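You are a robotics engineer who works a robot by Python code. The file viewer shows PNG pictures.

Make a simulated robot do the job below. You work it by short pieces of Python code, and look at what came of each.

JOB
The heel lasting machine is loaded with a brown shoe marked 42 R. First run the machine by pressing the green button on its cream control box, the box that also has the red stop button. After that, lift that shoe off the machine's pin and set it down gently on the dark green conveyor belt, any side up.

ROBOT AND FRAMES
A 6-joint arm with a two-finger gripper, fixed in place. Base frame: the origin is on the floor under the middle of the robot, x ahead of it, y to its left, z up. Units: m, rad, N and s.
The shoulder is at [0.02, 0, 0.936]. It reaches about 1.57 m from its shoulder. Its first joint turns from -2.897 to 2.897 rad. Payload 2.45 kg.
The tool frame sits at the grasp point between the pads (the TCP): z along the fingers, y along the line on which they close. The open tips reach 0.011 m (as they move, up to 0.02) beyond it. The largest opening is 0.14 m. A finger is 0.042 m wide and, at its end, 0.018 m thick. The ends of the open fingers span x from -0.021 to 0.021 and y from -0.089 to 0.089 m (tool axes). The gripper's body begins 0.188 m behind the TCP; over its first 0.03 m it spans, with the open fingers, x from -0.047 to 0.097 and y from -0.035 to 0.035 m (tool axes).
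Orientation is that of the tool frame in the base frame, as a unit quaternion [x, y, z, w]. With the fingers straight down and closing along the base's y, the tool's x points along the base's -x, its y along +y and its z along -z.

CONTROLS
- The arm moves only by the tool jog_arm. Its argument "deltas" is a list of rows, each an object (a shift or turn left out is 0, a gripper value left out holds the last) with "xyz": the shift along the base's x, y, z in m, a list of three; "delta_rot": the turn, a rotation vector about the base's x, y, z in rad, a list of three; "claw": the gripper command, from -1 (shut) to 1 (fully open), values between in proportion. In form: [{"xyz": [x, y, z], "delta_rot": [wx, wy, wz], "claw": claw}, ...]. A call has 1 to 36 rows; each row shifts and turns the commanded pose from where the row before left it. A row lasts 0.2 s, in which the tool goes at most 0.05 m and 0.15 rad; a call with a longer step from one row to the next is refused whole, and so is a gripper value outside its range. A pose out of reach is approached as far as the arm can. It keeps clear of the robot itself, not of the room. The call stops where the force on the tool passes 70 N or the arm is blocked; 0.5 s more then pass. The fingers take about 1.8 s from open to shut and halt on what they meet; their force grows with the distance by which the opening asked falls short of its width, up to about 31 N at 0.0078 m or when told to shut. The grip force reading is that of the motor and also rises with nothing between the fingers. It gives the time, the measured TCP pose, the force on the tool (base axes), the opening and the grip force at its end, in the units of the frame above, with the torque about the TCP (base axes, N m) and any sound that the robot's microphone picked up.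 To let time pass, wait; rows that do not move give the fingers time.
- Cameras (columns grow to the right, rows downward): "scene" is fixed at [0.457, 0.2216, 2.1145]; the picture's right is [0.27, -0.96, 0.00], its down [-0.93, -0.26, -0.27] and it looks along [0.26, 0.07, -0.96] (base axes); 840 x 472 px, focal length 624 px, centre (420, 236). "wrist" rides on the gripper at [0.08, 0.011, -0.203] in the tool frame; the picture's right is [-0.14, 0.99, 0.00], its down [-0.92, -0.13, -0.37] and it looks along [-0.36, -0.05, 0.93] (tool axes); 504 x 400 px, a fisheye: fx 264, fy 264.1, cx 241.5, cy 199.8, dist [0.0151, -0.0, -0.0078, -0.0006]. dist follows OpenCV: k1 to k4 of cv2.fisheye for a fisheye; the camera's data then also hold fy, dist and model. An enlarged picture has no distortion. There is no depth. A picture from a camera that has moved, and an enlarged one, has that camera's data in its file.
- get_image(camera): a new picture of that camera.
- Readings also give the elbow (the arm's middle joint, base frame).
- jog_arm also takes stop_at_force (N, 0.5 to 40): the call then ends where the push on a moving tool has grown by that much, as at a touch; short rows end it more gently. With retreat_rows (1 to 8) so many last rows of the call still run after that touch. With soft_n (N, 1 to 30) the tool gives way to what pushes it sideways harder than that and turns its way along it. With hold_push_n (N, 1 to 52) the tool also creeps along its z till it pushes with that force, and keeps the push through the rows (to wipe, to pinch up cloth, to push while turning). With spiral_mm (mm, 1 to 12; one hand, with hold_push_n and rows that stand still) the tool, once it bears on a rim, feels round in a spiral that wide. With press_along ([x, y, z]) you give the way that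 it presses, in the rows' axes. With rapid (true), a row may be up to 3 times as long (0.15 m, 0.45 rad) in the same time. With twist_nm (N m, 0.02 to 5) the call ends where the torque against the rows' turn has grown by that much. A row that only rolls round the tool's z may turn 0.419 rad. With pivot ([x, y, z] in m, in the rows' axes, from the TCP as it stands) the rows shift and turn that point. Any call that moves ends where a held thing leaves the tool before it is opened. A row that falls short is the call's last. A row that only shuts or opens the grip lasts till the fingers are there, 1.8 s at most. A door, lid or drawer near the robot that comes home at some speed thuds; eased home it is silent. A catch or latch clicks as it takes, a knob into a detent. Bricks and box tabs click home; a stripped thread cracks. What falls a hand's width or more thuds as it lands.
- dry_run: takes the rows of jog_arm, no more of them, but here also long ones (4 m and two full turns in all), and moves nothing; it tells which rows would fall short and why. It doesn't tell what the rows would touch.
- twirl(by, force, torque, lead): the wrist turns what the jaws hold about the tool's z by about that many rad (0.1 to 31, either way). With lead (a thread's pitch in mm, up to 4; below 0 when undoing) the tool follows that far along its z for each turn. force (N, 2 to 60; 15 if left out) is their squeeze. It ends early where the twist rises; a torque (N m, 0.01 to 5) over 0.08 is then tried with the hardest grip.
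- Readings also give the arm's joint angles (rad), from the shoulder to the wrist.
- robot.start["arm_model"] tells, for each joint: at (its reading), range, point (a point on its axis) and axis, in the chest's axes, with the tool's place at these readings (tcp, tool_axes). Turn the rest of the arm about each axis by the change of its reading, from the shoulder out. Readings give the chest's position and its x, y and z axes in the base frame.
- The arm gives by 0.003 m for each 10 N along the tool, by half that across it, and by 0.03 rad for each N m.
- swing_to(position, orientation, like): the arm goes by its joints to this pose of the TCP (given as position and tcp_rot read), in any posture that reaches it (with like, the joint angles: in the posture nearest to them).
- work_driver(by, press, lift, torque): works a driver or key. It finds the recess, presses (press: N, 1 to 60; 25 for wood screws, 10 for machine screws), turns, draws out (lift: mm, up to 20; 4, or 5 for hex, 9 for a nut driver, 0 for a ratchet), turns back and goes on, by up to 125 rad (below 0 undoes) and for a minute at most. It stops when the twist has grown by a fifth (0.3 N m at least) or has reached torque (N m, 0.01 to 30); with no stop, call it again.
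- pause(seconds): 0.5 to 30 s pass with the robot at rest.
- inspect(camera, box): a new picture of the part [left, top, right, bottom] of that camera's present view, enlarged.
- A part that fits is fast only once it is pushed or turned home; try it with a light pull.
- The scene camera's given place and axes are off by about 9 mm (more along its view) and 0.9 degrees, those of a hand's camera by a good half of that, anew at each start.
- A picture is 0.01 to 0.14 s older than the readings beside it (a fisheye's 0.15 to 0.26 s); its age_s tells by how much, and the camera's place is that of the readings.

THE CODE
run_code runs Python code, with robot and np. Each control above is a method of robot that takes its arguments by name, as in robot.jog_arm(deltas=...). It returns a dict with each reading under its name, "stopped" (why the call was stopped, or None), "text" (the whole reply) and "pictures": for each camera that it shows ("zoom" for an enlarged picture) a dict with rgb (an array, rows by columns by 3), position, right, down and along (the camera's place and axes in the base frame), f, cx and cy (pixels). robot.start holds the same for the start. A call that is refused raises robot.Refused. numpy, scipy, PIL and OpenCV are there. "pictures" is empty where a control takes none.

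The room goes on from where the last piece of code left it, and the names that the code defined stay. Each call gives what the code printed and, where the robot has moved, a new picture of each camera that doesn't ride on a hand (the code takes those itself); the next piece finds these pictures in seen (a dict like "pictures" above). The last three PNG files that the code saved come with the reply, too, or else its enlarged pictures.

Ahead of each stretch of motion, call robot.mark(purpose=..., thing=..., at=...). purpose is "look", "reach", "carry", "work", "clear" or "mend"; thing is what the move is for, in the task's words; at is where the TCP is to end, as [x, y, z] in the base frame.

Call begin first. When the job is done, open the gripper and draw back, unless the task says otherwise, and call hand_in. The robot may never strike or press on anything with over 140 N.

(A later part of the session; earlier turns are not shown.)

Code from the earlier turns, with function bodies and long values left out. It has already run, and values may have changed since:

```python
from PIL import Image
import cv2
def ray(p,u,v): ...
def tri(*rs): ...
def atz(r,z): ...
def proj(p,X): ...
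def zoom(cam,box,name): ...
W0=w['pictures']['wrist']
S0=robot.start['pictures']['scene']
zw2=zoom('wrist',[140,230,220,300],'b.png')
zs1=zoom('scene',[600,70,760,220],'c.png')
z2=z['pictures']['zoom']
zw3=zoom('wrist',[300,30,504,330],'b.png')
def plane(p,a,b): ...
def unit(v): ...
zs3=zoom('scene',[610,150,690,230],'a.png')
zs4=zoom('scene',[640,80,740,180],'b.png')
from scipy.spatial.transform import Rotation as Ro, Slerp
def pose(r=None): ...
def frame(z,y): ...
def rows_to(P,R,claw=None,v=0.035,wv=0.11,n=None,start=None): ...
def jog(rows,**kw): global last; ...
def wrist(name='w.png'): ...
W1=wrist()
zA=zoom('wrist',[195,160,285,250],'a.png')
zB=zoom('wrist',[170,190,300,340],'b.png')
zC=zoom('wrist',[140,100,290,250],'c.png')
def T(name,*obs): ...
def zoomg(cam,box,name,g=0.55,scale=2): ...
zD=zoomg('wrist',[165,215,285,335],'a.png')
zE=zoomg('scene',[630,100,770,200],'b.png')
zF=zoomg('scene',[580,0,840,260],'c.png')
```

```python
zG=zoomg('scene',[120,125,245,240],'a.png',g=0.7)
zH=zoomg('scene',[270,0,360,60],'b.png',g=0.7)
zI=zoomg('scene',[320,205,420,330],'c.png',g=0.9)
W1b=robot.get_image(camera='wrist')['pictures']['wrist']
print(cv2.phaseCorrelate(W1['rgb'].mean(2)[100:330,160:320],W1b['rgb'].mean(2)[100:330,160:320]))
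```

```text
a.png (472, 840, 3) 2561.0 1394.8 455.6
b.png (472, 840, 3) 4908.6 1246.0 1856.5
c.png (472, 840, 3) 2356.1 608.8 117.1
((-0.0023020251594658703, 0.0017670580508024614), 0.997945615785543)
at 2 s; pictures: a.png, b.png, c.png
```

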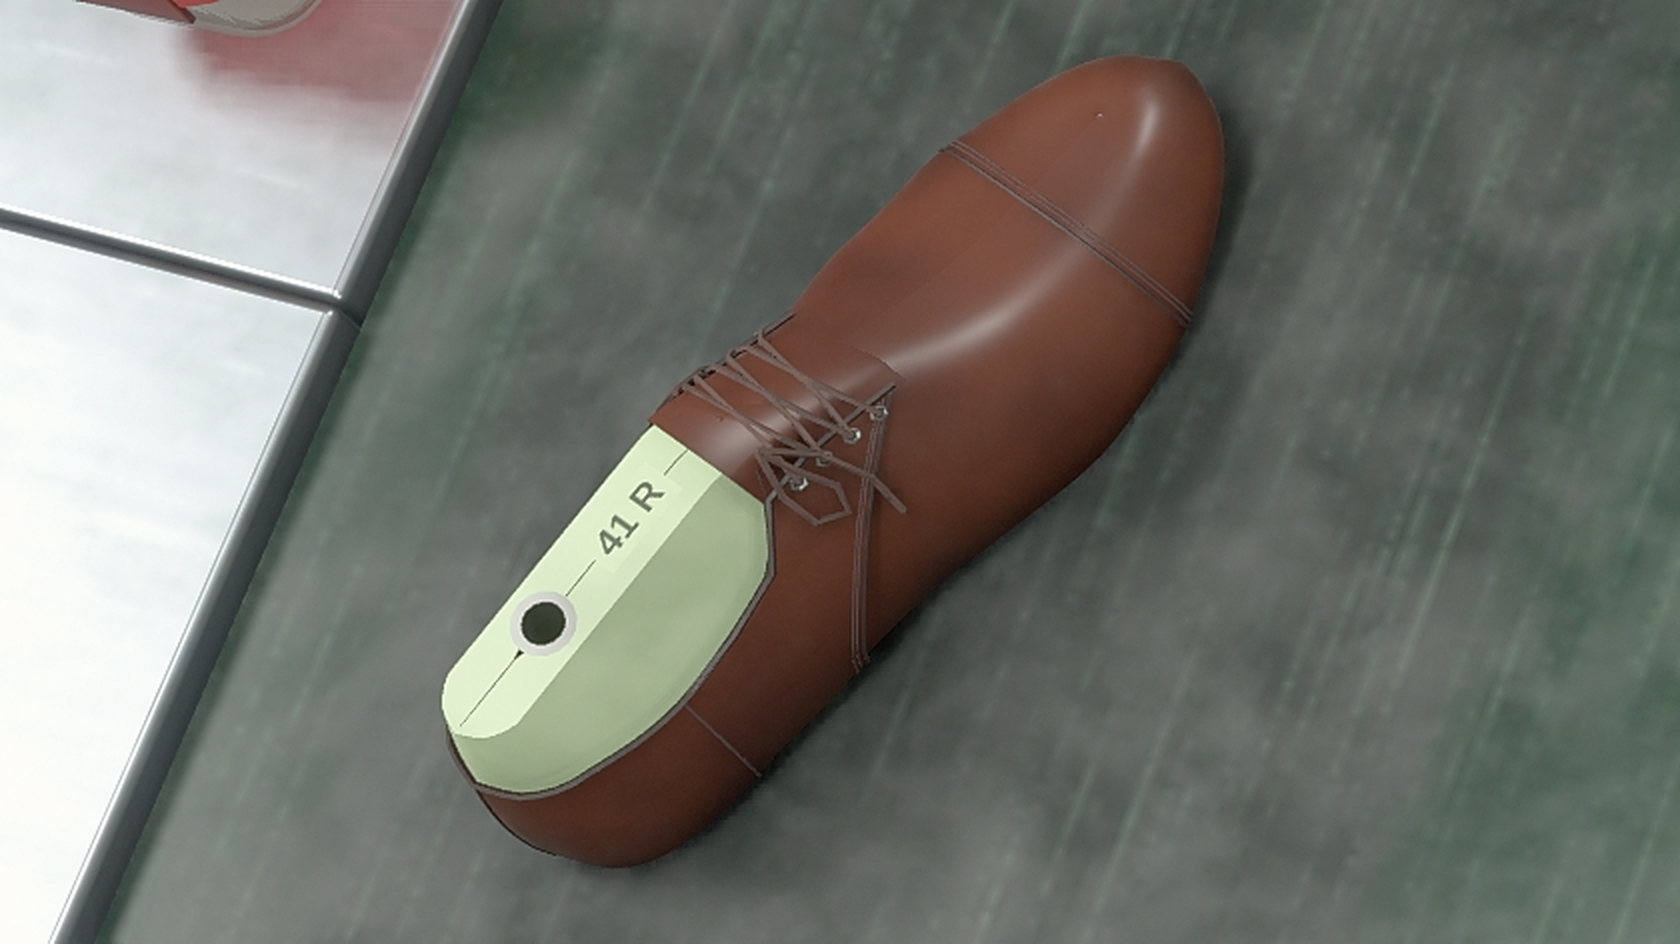

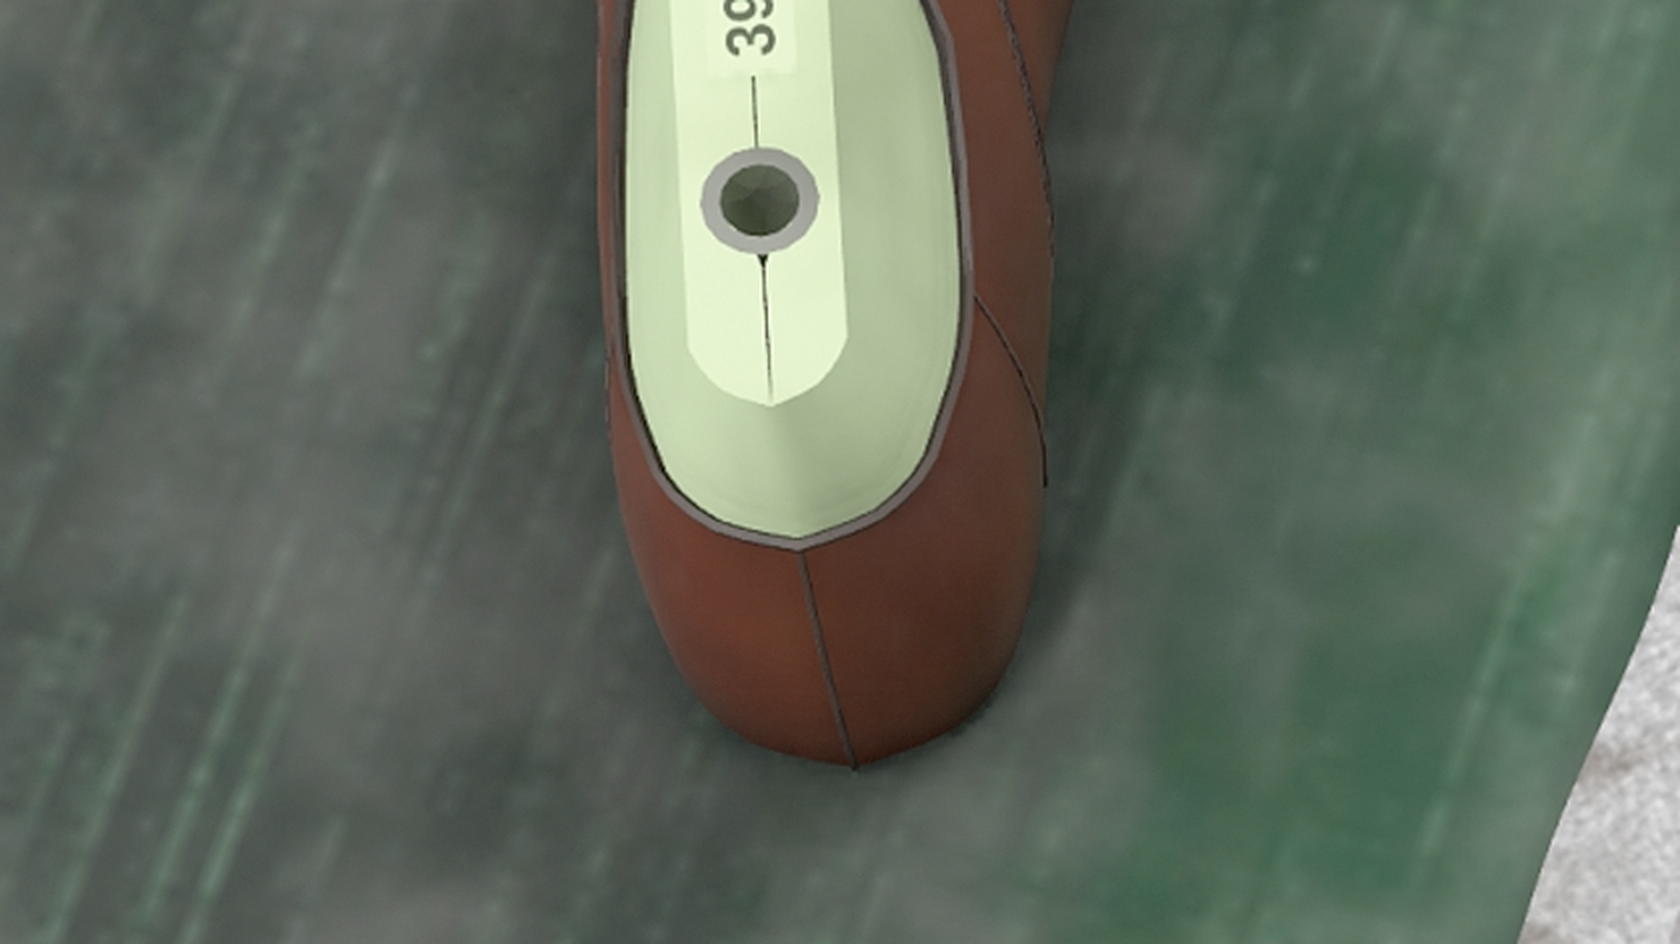

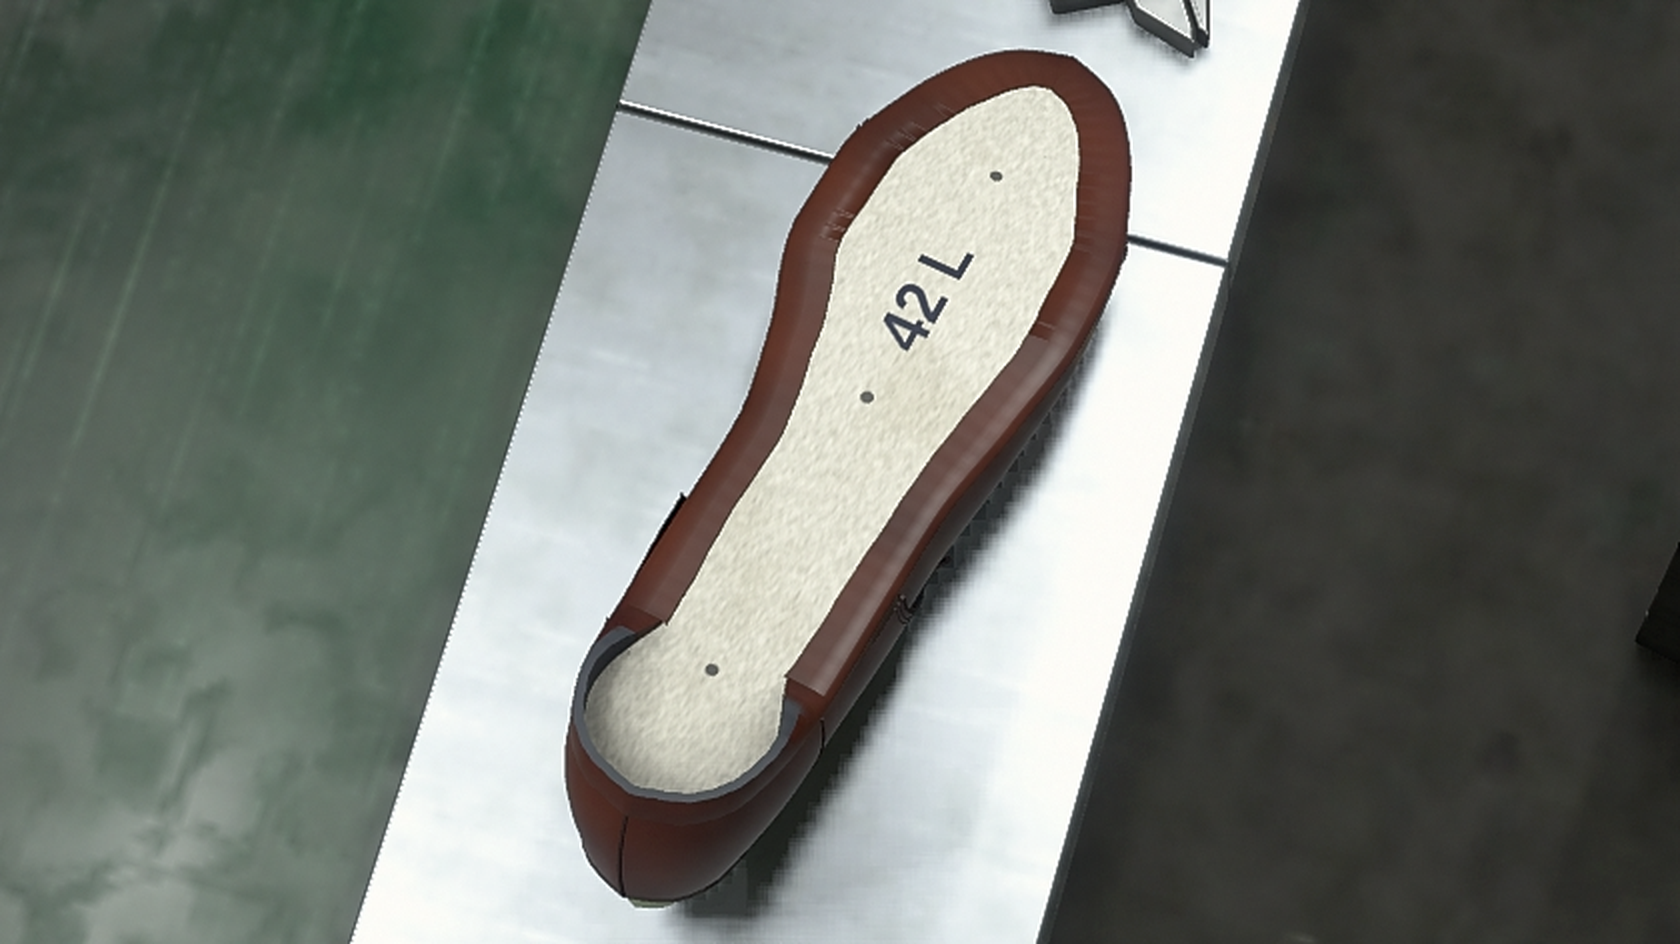

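```python
zJ=zoomg('wrist',[410,0,504,130],'a.png',g=1.0)
zK=zoomg('scene',[345,0,495,240],'b.png',g=1.0)
zL=zoomg('wrist',[165,260,225,320],'c.png',g=0.5)
```

```text
a.png (504, 504, 3) 275.3 -86.5 590.0
b.png (472, 840, 3) 1227.2 420.0 464.1
c.png (504, 504, 3) 1863.2 609.6 -432.5
at 2 s; pictures: a.png, b.png, c.png
```

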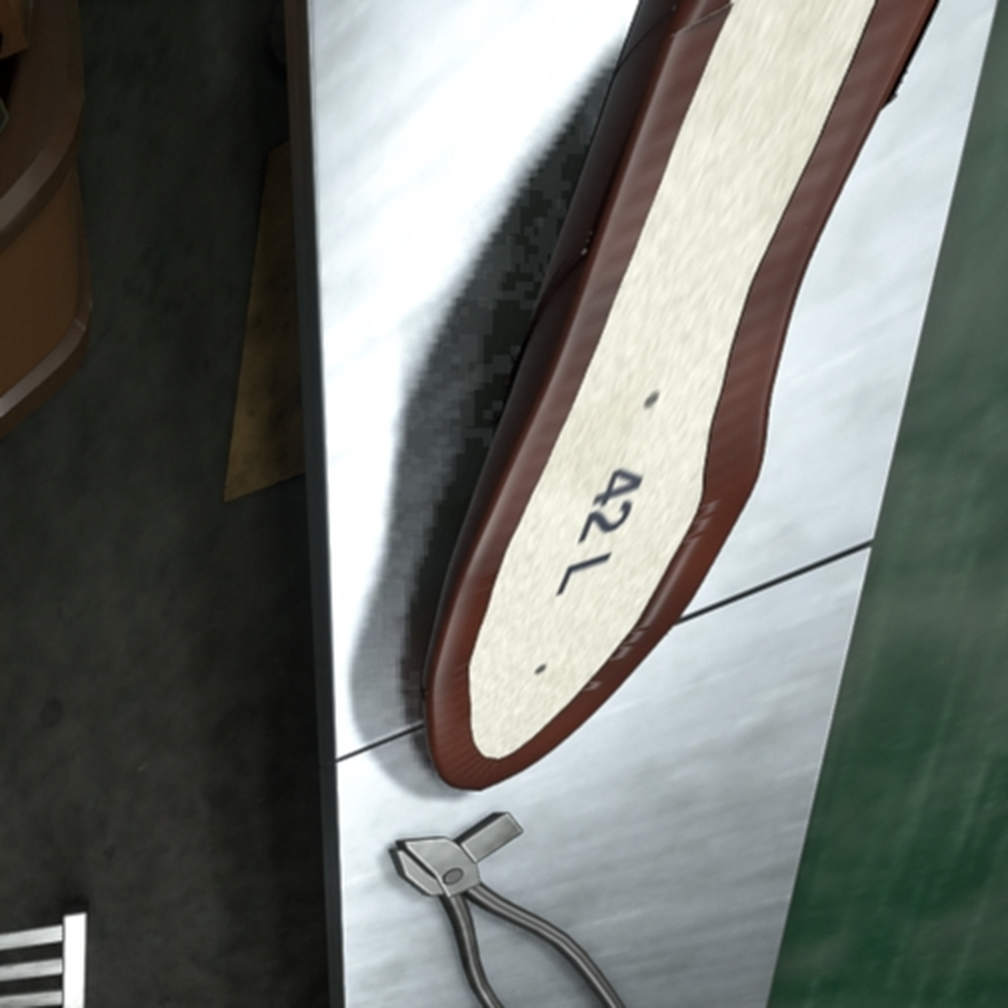

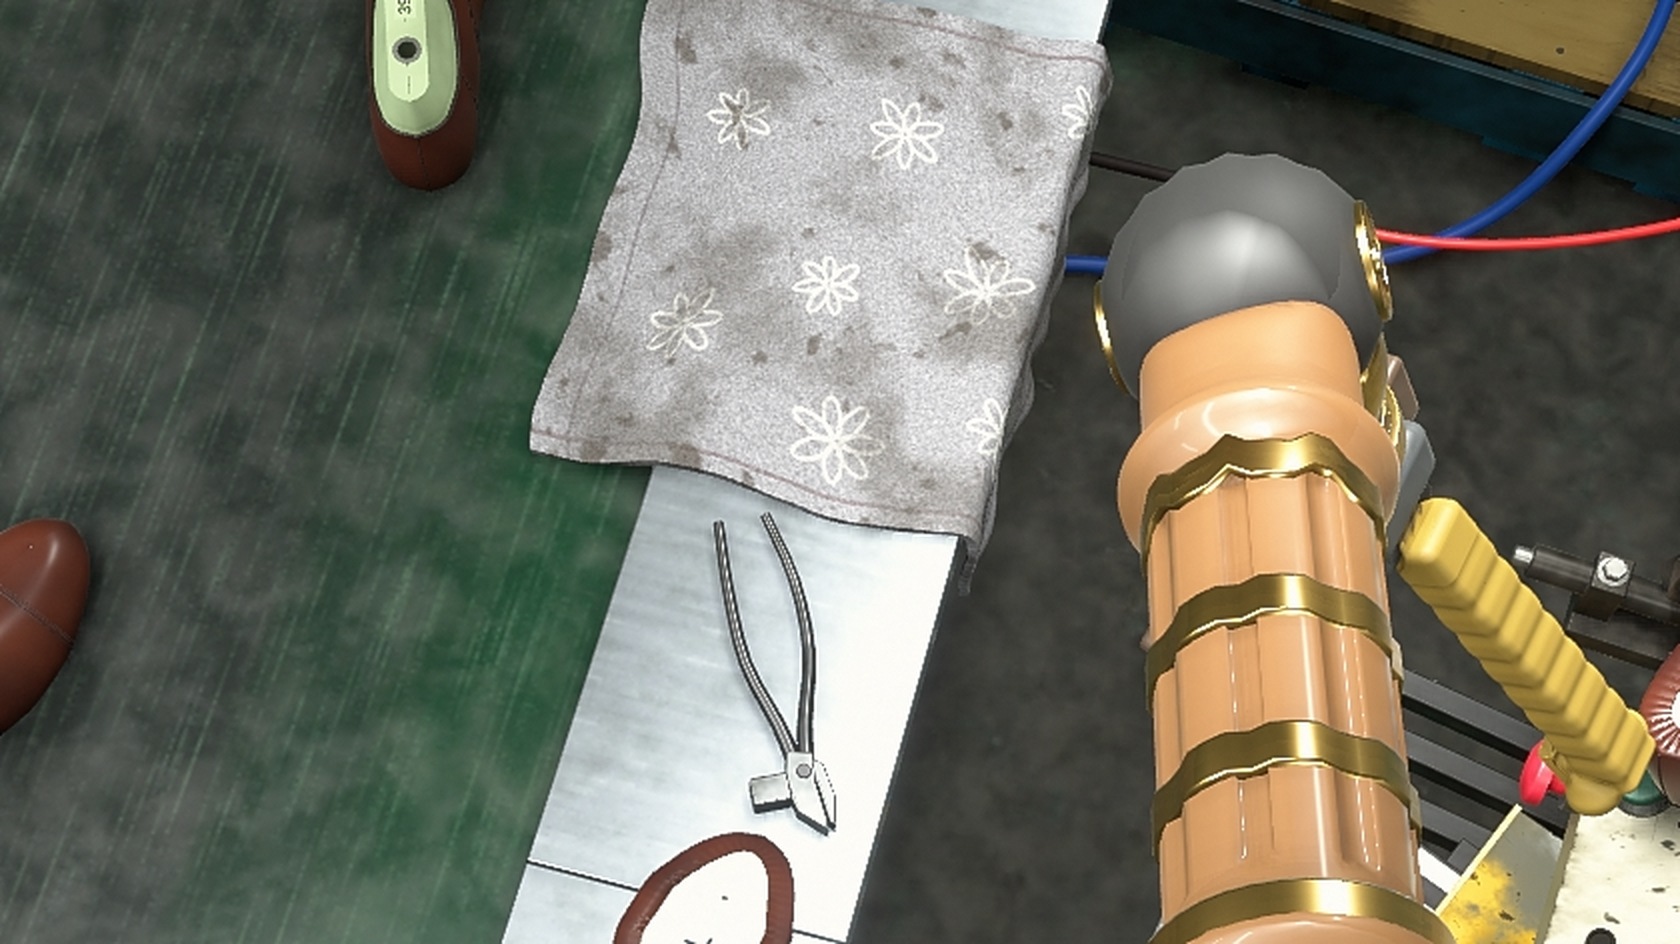

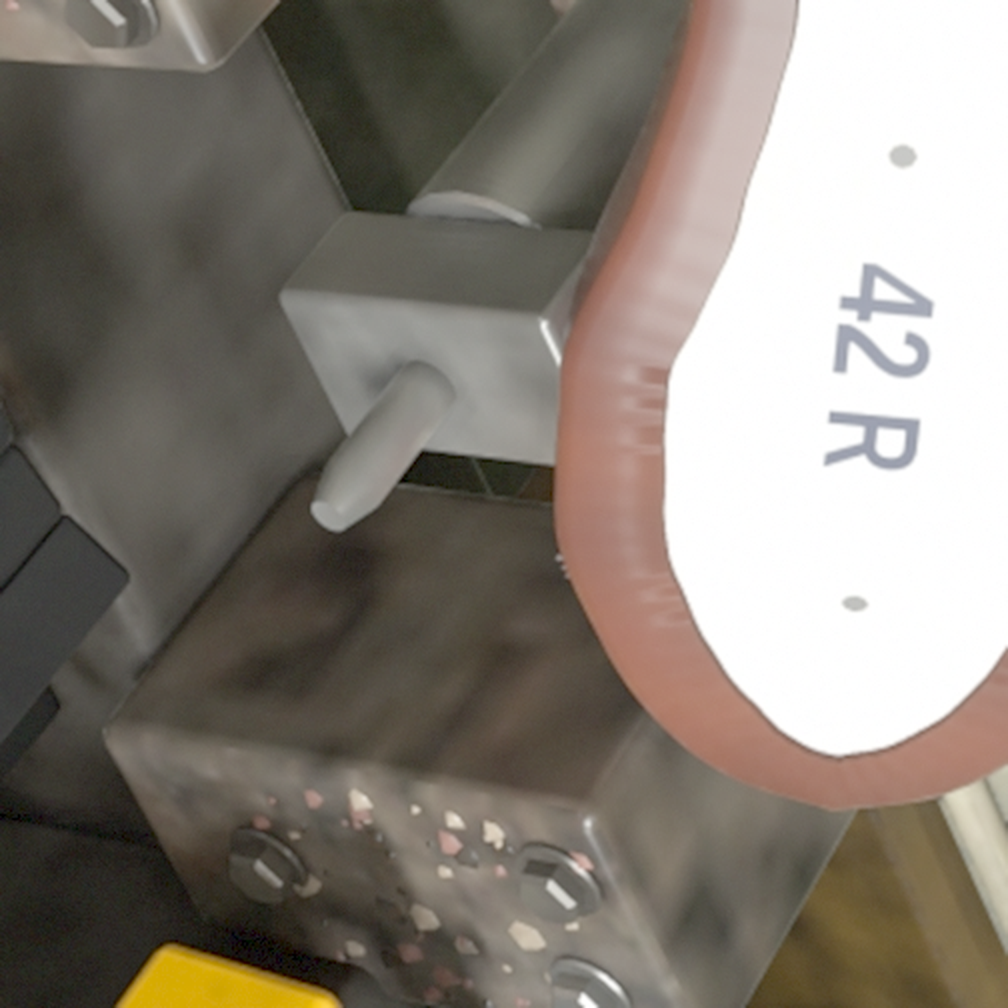

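```python
zM=zoomg('scene',[680,130,740,180],'a.png',g=0.7)
zN=zoomg('wrist',[110,130,370,260],'b.png',g=0.9)
zO=zoomg('wrist',[400,150,504,310],'c.png',g=1.0)
```

```text
a.png (472, 840, 3) 5890.3 -2317.6 1000.6
b.png (504, 504, 3) 459.8 255.3 261.5
c.png (504, 504, 3) 496.2 -339.5 147.8
at 2 s; pictures: a.png, b.png, c.png
```

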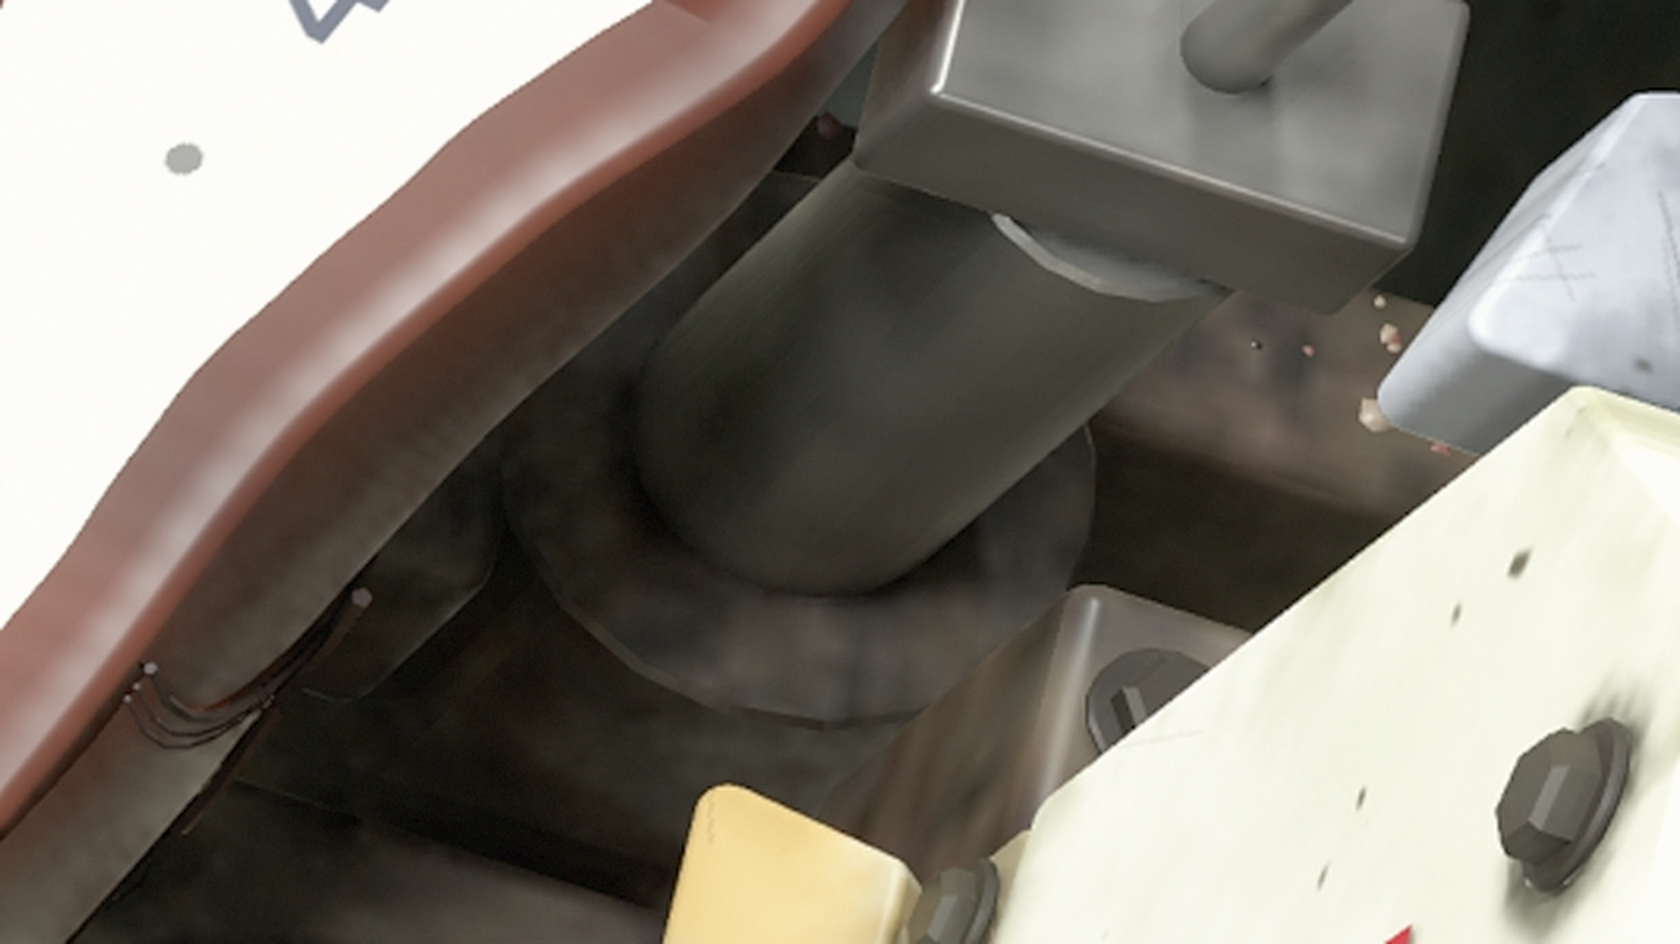

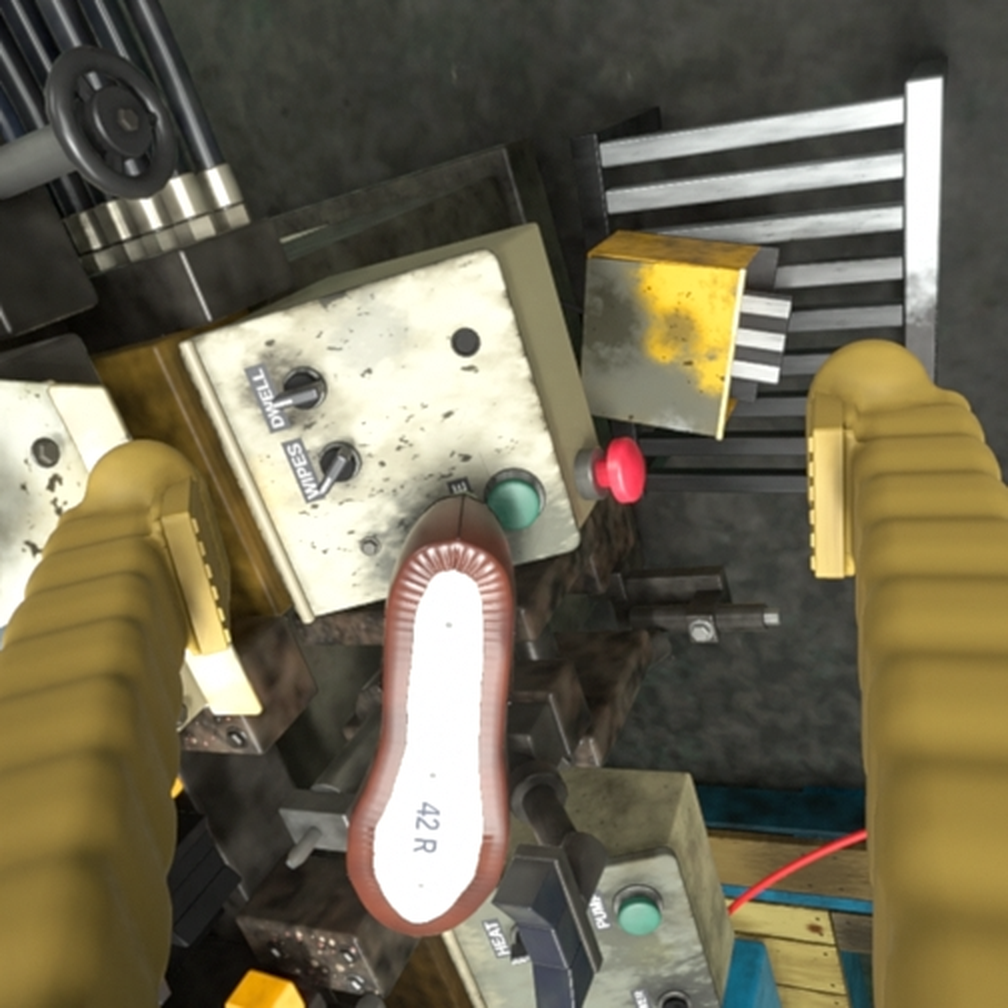

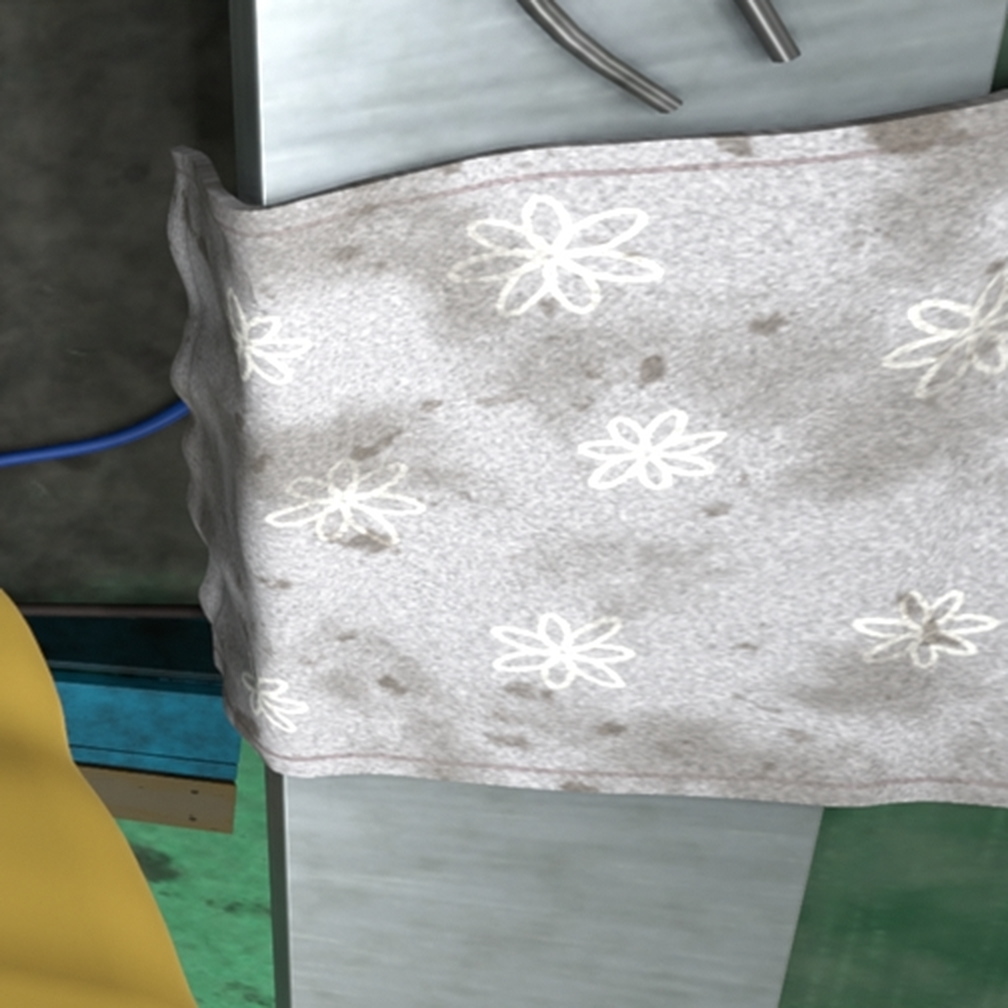

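```python
from scipy.optimize import least_squares
OBS={}
def ob(name,p,u,v,s=1,sig=None):
    u/=s;v/=s
    o,d=ray(p,u,v)
    Rc=np.c_[p['right'],p['down'],p['along']]
    U,_,Vt=np.linalg.svd(Rc); Rc=U@Vt
    kind='s' if np.allclose(o,S0['position']) else 'w'
    if sig is None: sig=max(1.0/p['f'],0.0004 if kind=='s' else 0.0008)
    OBS.setdefault(name,[]).append((kind,o,Rc,Rc.T@d,sig))
for n,l in {
'tackH':[(zs3,389,141),(zE,318,698,2),(zw2,116,442),(zA,163,382),(zD,513,102,2)],
'seamT':[(zs3,293,248),(zw2,153,330),(zA,179,247)],
'seamB':[(zs3,311,322),(zw2,133,239),(zA,186,177)],
'E':[(zs3,342,347),(zw2,110,213),(zA,178,163)],
'btn':[(zw2,194,238),(zA,265,193)],
'rodbolt':[(zE,58,419,2),(zw2,370,339),(zB,438,122)],
'tackM':[(zE,606,362,2),(zL,902,156,2)],
'tackT':[(zE,864,75,2),(zL,854,603,2)],
'pintip':[(zE,1188,254,2),(zL,329,515,2)],
'blkA':[(zM,937,93,2),(zL,545,319,2)],
'blkB':[(zM,1408,245,2),(zL,283,294,2)],
'blackbtn':[(zF,856,869,2),(zC,305,179)],
'boxbolt':[(zs3,539,320),(zA,38,259)],
'red':[(zw2,337,169),(zA,447,138)],
'pump':[(zF,1037,258,2),(zD,915,716,2)],
'LtackT':[(zI,996,176,2),(zJ,540,668,2)],
'LtackM':[(zI,867,397,2),(zJ,651,400,2)],
'ledgeR':[(zI,1228,264,2),(zJ,336,761,2)],
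'ledgeL':[(zI,621,104,2),(zJ,871,546,2),(W0,776,306,2)],
'pivot':[(zK,804,770,2),(zJ,453,877,2)],
'fl1':[(zK,833,440,2),(zO,549,257,2)],
'fl2':[(zK,827,286,2),(zO,648,452,2)],
'fl3':[(zK,906,133,2),(zO,560,652,2)],
'fl4':[(zK,986,289,2),(zO,345,503,2)],
'spot':[(zK,810,346,2),(zO,652,368,2)],
'hole39':[(zH,760,200,2),(zw3,302,428)],
'hole41':[(zG,543,623,2),(zw3,407,273)],
}.items():
    for o in l: ob(n,*o)
def corr(kind,o,Rc,th):
    e=th[:6] if kind=='s' else th[6:12]
    return o+Rc@e[:3], Rc@Ro.from_rotvec(e[3:]).as_matrix()
def BA(extra=None,verbose=True):
    global TH,PT,COV
    names=[n for n in OBS if len({tuple(np.round(o[1],3)) for o in OBS[n]})>1]
    x0=[np.zeros(12)]+[tri(*[(o[1],o[2]@o[3]) for o in OBS[n]])[0] for n in names]
    x0=np.concatenate(x0)
    pri=np.array([.006,.006,.010,.009,.009,.009,.003,.003,.005,.005,.005,.005])
    def res(x,det=False):
        r=[x[:12]/pri];D={}
        for i,n in enumerate(names):
            X=x[12+3*i:15+3*i]
            for kind,o,Rc,dc,sig in OBS[n]:
                o2,R2=corr(kind,o,Rc,x)
                c=unit(R2.T@(X-o2)); r.append((c-dc)/sig); D.setdefault(n,[]).append(round(float(np.linalg.norm(c-dc)/sig),1))
        if extra: r.append(extra(x[:12],{n:x[12+3*i:15+3*i] for i,n in enumerate(names)}))
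        return D if det else np.concatenate(r)
    s=least_squares(res,x0,loss='soft_l1',f_scale=2,x_scale=0.01)
    TH=s.x[:12];PT={n:s.x[12+3*i:15+3*i] for i,n in enumerate(names)}
    COV=np.linalg.inv(s.jac.T@s.jac); sd=np.sqrt(np.diag(COV)); D=res(s.x,True)
    print('TH',TH,'\nsd',sd[:12],'cost',s.cost)
    if verbose:
        for i,n in enumerate(names): print(n,PT[n],sd[12+3*i:15+3*i],D[n])
def cray(p,u,v,s=1):
    o,d=ray(p,u/s,v/s); Rc=np.c_[p['right'],p['down'],p['along']]
    kind='s' if np.allclose(o,S0['position']) else 'w'
    o2,R2=corr(kind,o,Rc,TH); return o2,unit(R2@np.linalg.solve(Rc,d))
def cproj(p,X):
    Rc=np.c_[p['right'],p['down'],p['along']]
    kind='s' if np.allclose(p['position'],S0['position']) else 'w'
    o2,R2=corr(kind,np.array(p['position']),Rc,TH)
    q=dict(p);q.update(position=o2,right=R2[:,0],down=R2[:,1],along=R2[:,2]);return proj(q,X)
BA()
```

```text
TH [ 0.0043 -0.0012 -0.0029  0.0062  0.0061  0.0038  0.0004 -0.0007 -0.0015
 -0.0024 -0.0009 -0.0024] 
sd [0.0047 0.0043 0.0067 0.0037 0.0042 0.0033 0.0025 0.0028 0.0015 0.0036
 0.0041 0.0034] cost 11.453435048812512
tackH [ 1.0438 -0.1075  0.9228] [0.0033 0.0034 0.0032] [0.7, 0.6, 1.0, 0.1, 0.3]
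seamT [ 0.9984 -0.0831  0.9185] [0.0033 0.0033 0.0033] [0.7, 1.7, 1.0]
seamB [ 0.9961 -0.1075  0.865 ] [0.0034 0.0034 0.0036] [0.6, 0.4, 0.1]
E [ 1.0002 -0.1268  0.8388] [0.0035 0.0035 0.0038] [0.6, 0.6, 0.4]
btn [ 1.0185 -0.0967  0.8371] [0.0036 0.0037 0.0042] [1.1, 0.9]
rodbolt [ 1.2589 -0.1079  0.6125] [0.0061 0.0049 0.0082] [0.4, 0.6, 1.0]
tackM [ 1.1311 -0.1507  0.9384] [0.0035 0.0037 0.0033] [0.1, 0.1]
tackT [ 1.2101 -0.1923  0.9471] [0.0037 0.004  0.0034] [0.1, 0.1]
pintip [ 1.1696 -0.2561  0.9731] [0.0035 0.0041 0.0033] [0.1, 0.1]
blkA [ 1.1575 -0.2271  0.9442] [0.0035 0.004  0.0034] [0.1, 0.1]
blkB [ 1.1528 -0.2786  0.9451] [0.0035 0.0042 0.0035] [0.4, 0.3]
blackbtn [ 0.9224 -0.0923  0.8288] [0.0035 0.0038 0.005 ] [0.1, 0.1]
boxbolt [ 1.0181 -0.1869  0.8646] [0.0035 0.0037 0.0038] [0.6, 0.4]
red [ 1.0391 -0.0539  0.7645] [0.0039 0.0039 0.0052] [0.3, 0.3]
pump [ 1.3505 -0.1278  0.8381] [0.0057 0.0046 0.0051] [0.6, 0.3]
LtackT [0.842  0.3852 0.7486] [0.004  0.0044 0.007 ] [0.1, 0.3]
LtackM [0.7589 0.3994 0.7778] [0.0037 0.0045 0.0059] [0.0, 0.1]
ledgeR [0.8469 0.3133 0.7015] [0.0042 0.0042 0.0083] [0.0, 0.1]
ledgeL [0.8471 0.5118 0.7   ] [0.0042 0.0052 0.0071] [0.0, 0.3, 0.4]
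pivot [0.9406 0.3649 0.7194] [0.0048 0.0046 0.0097] [0.0, 0.0]
fl1 [1.1685 0.409  0.6987] [0.0063 0.005  0.0092] [0.4, 0.4]
fl2 [1.2687 0.4405 0.7082] [0.0069 0.005  0.0084] [0.3, 0.4]
fl3 [1.3931 0.4209 0.7062] [0.0079 0.0049 0.0084] [0.0, 0.0]
fl4 [1.2928 0.3409 0.7095] [0.0077 0.0046 0.0095] [0.0, 0.0]
spot [1.226  0.4401 0.7048] [0.0066 0.0051 0.0085] [0.4, 0.5]
hole39 [1.3163 0.7285 0.7832] [0.0112 0.0078 0.015 ] [0.1, 1.0]
hole41 [0.7505 0.9367 0.772 ] [0.005  0.01   0.0133] [0.2, 2.8]
at 2 s; pictures: none, as the robot has not moved
```

```python
zP=zoomg('scene',[620,60,700,140],'a.png',g=0.5)
zQ=zoomg('wrist',[215,265,290,340],'b.png',g=0.5)
zR=zoomg('wrist',[100,250,230,400],'c.png',g=0.6)
```

```text
a.png (472, 840, 3) 3681.5 -996.0 1038.4
b.png (504, 504, 3) 1483.6 182.4 -374.0
c.png (504, 504, 3) 571.0 481.4 -110.1
at 2 s; pictures: a.png, b.png, c.png
```

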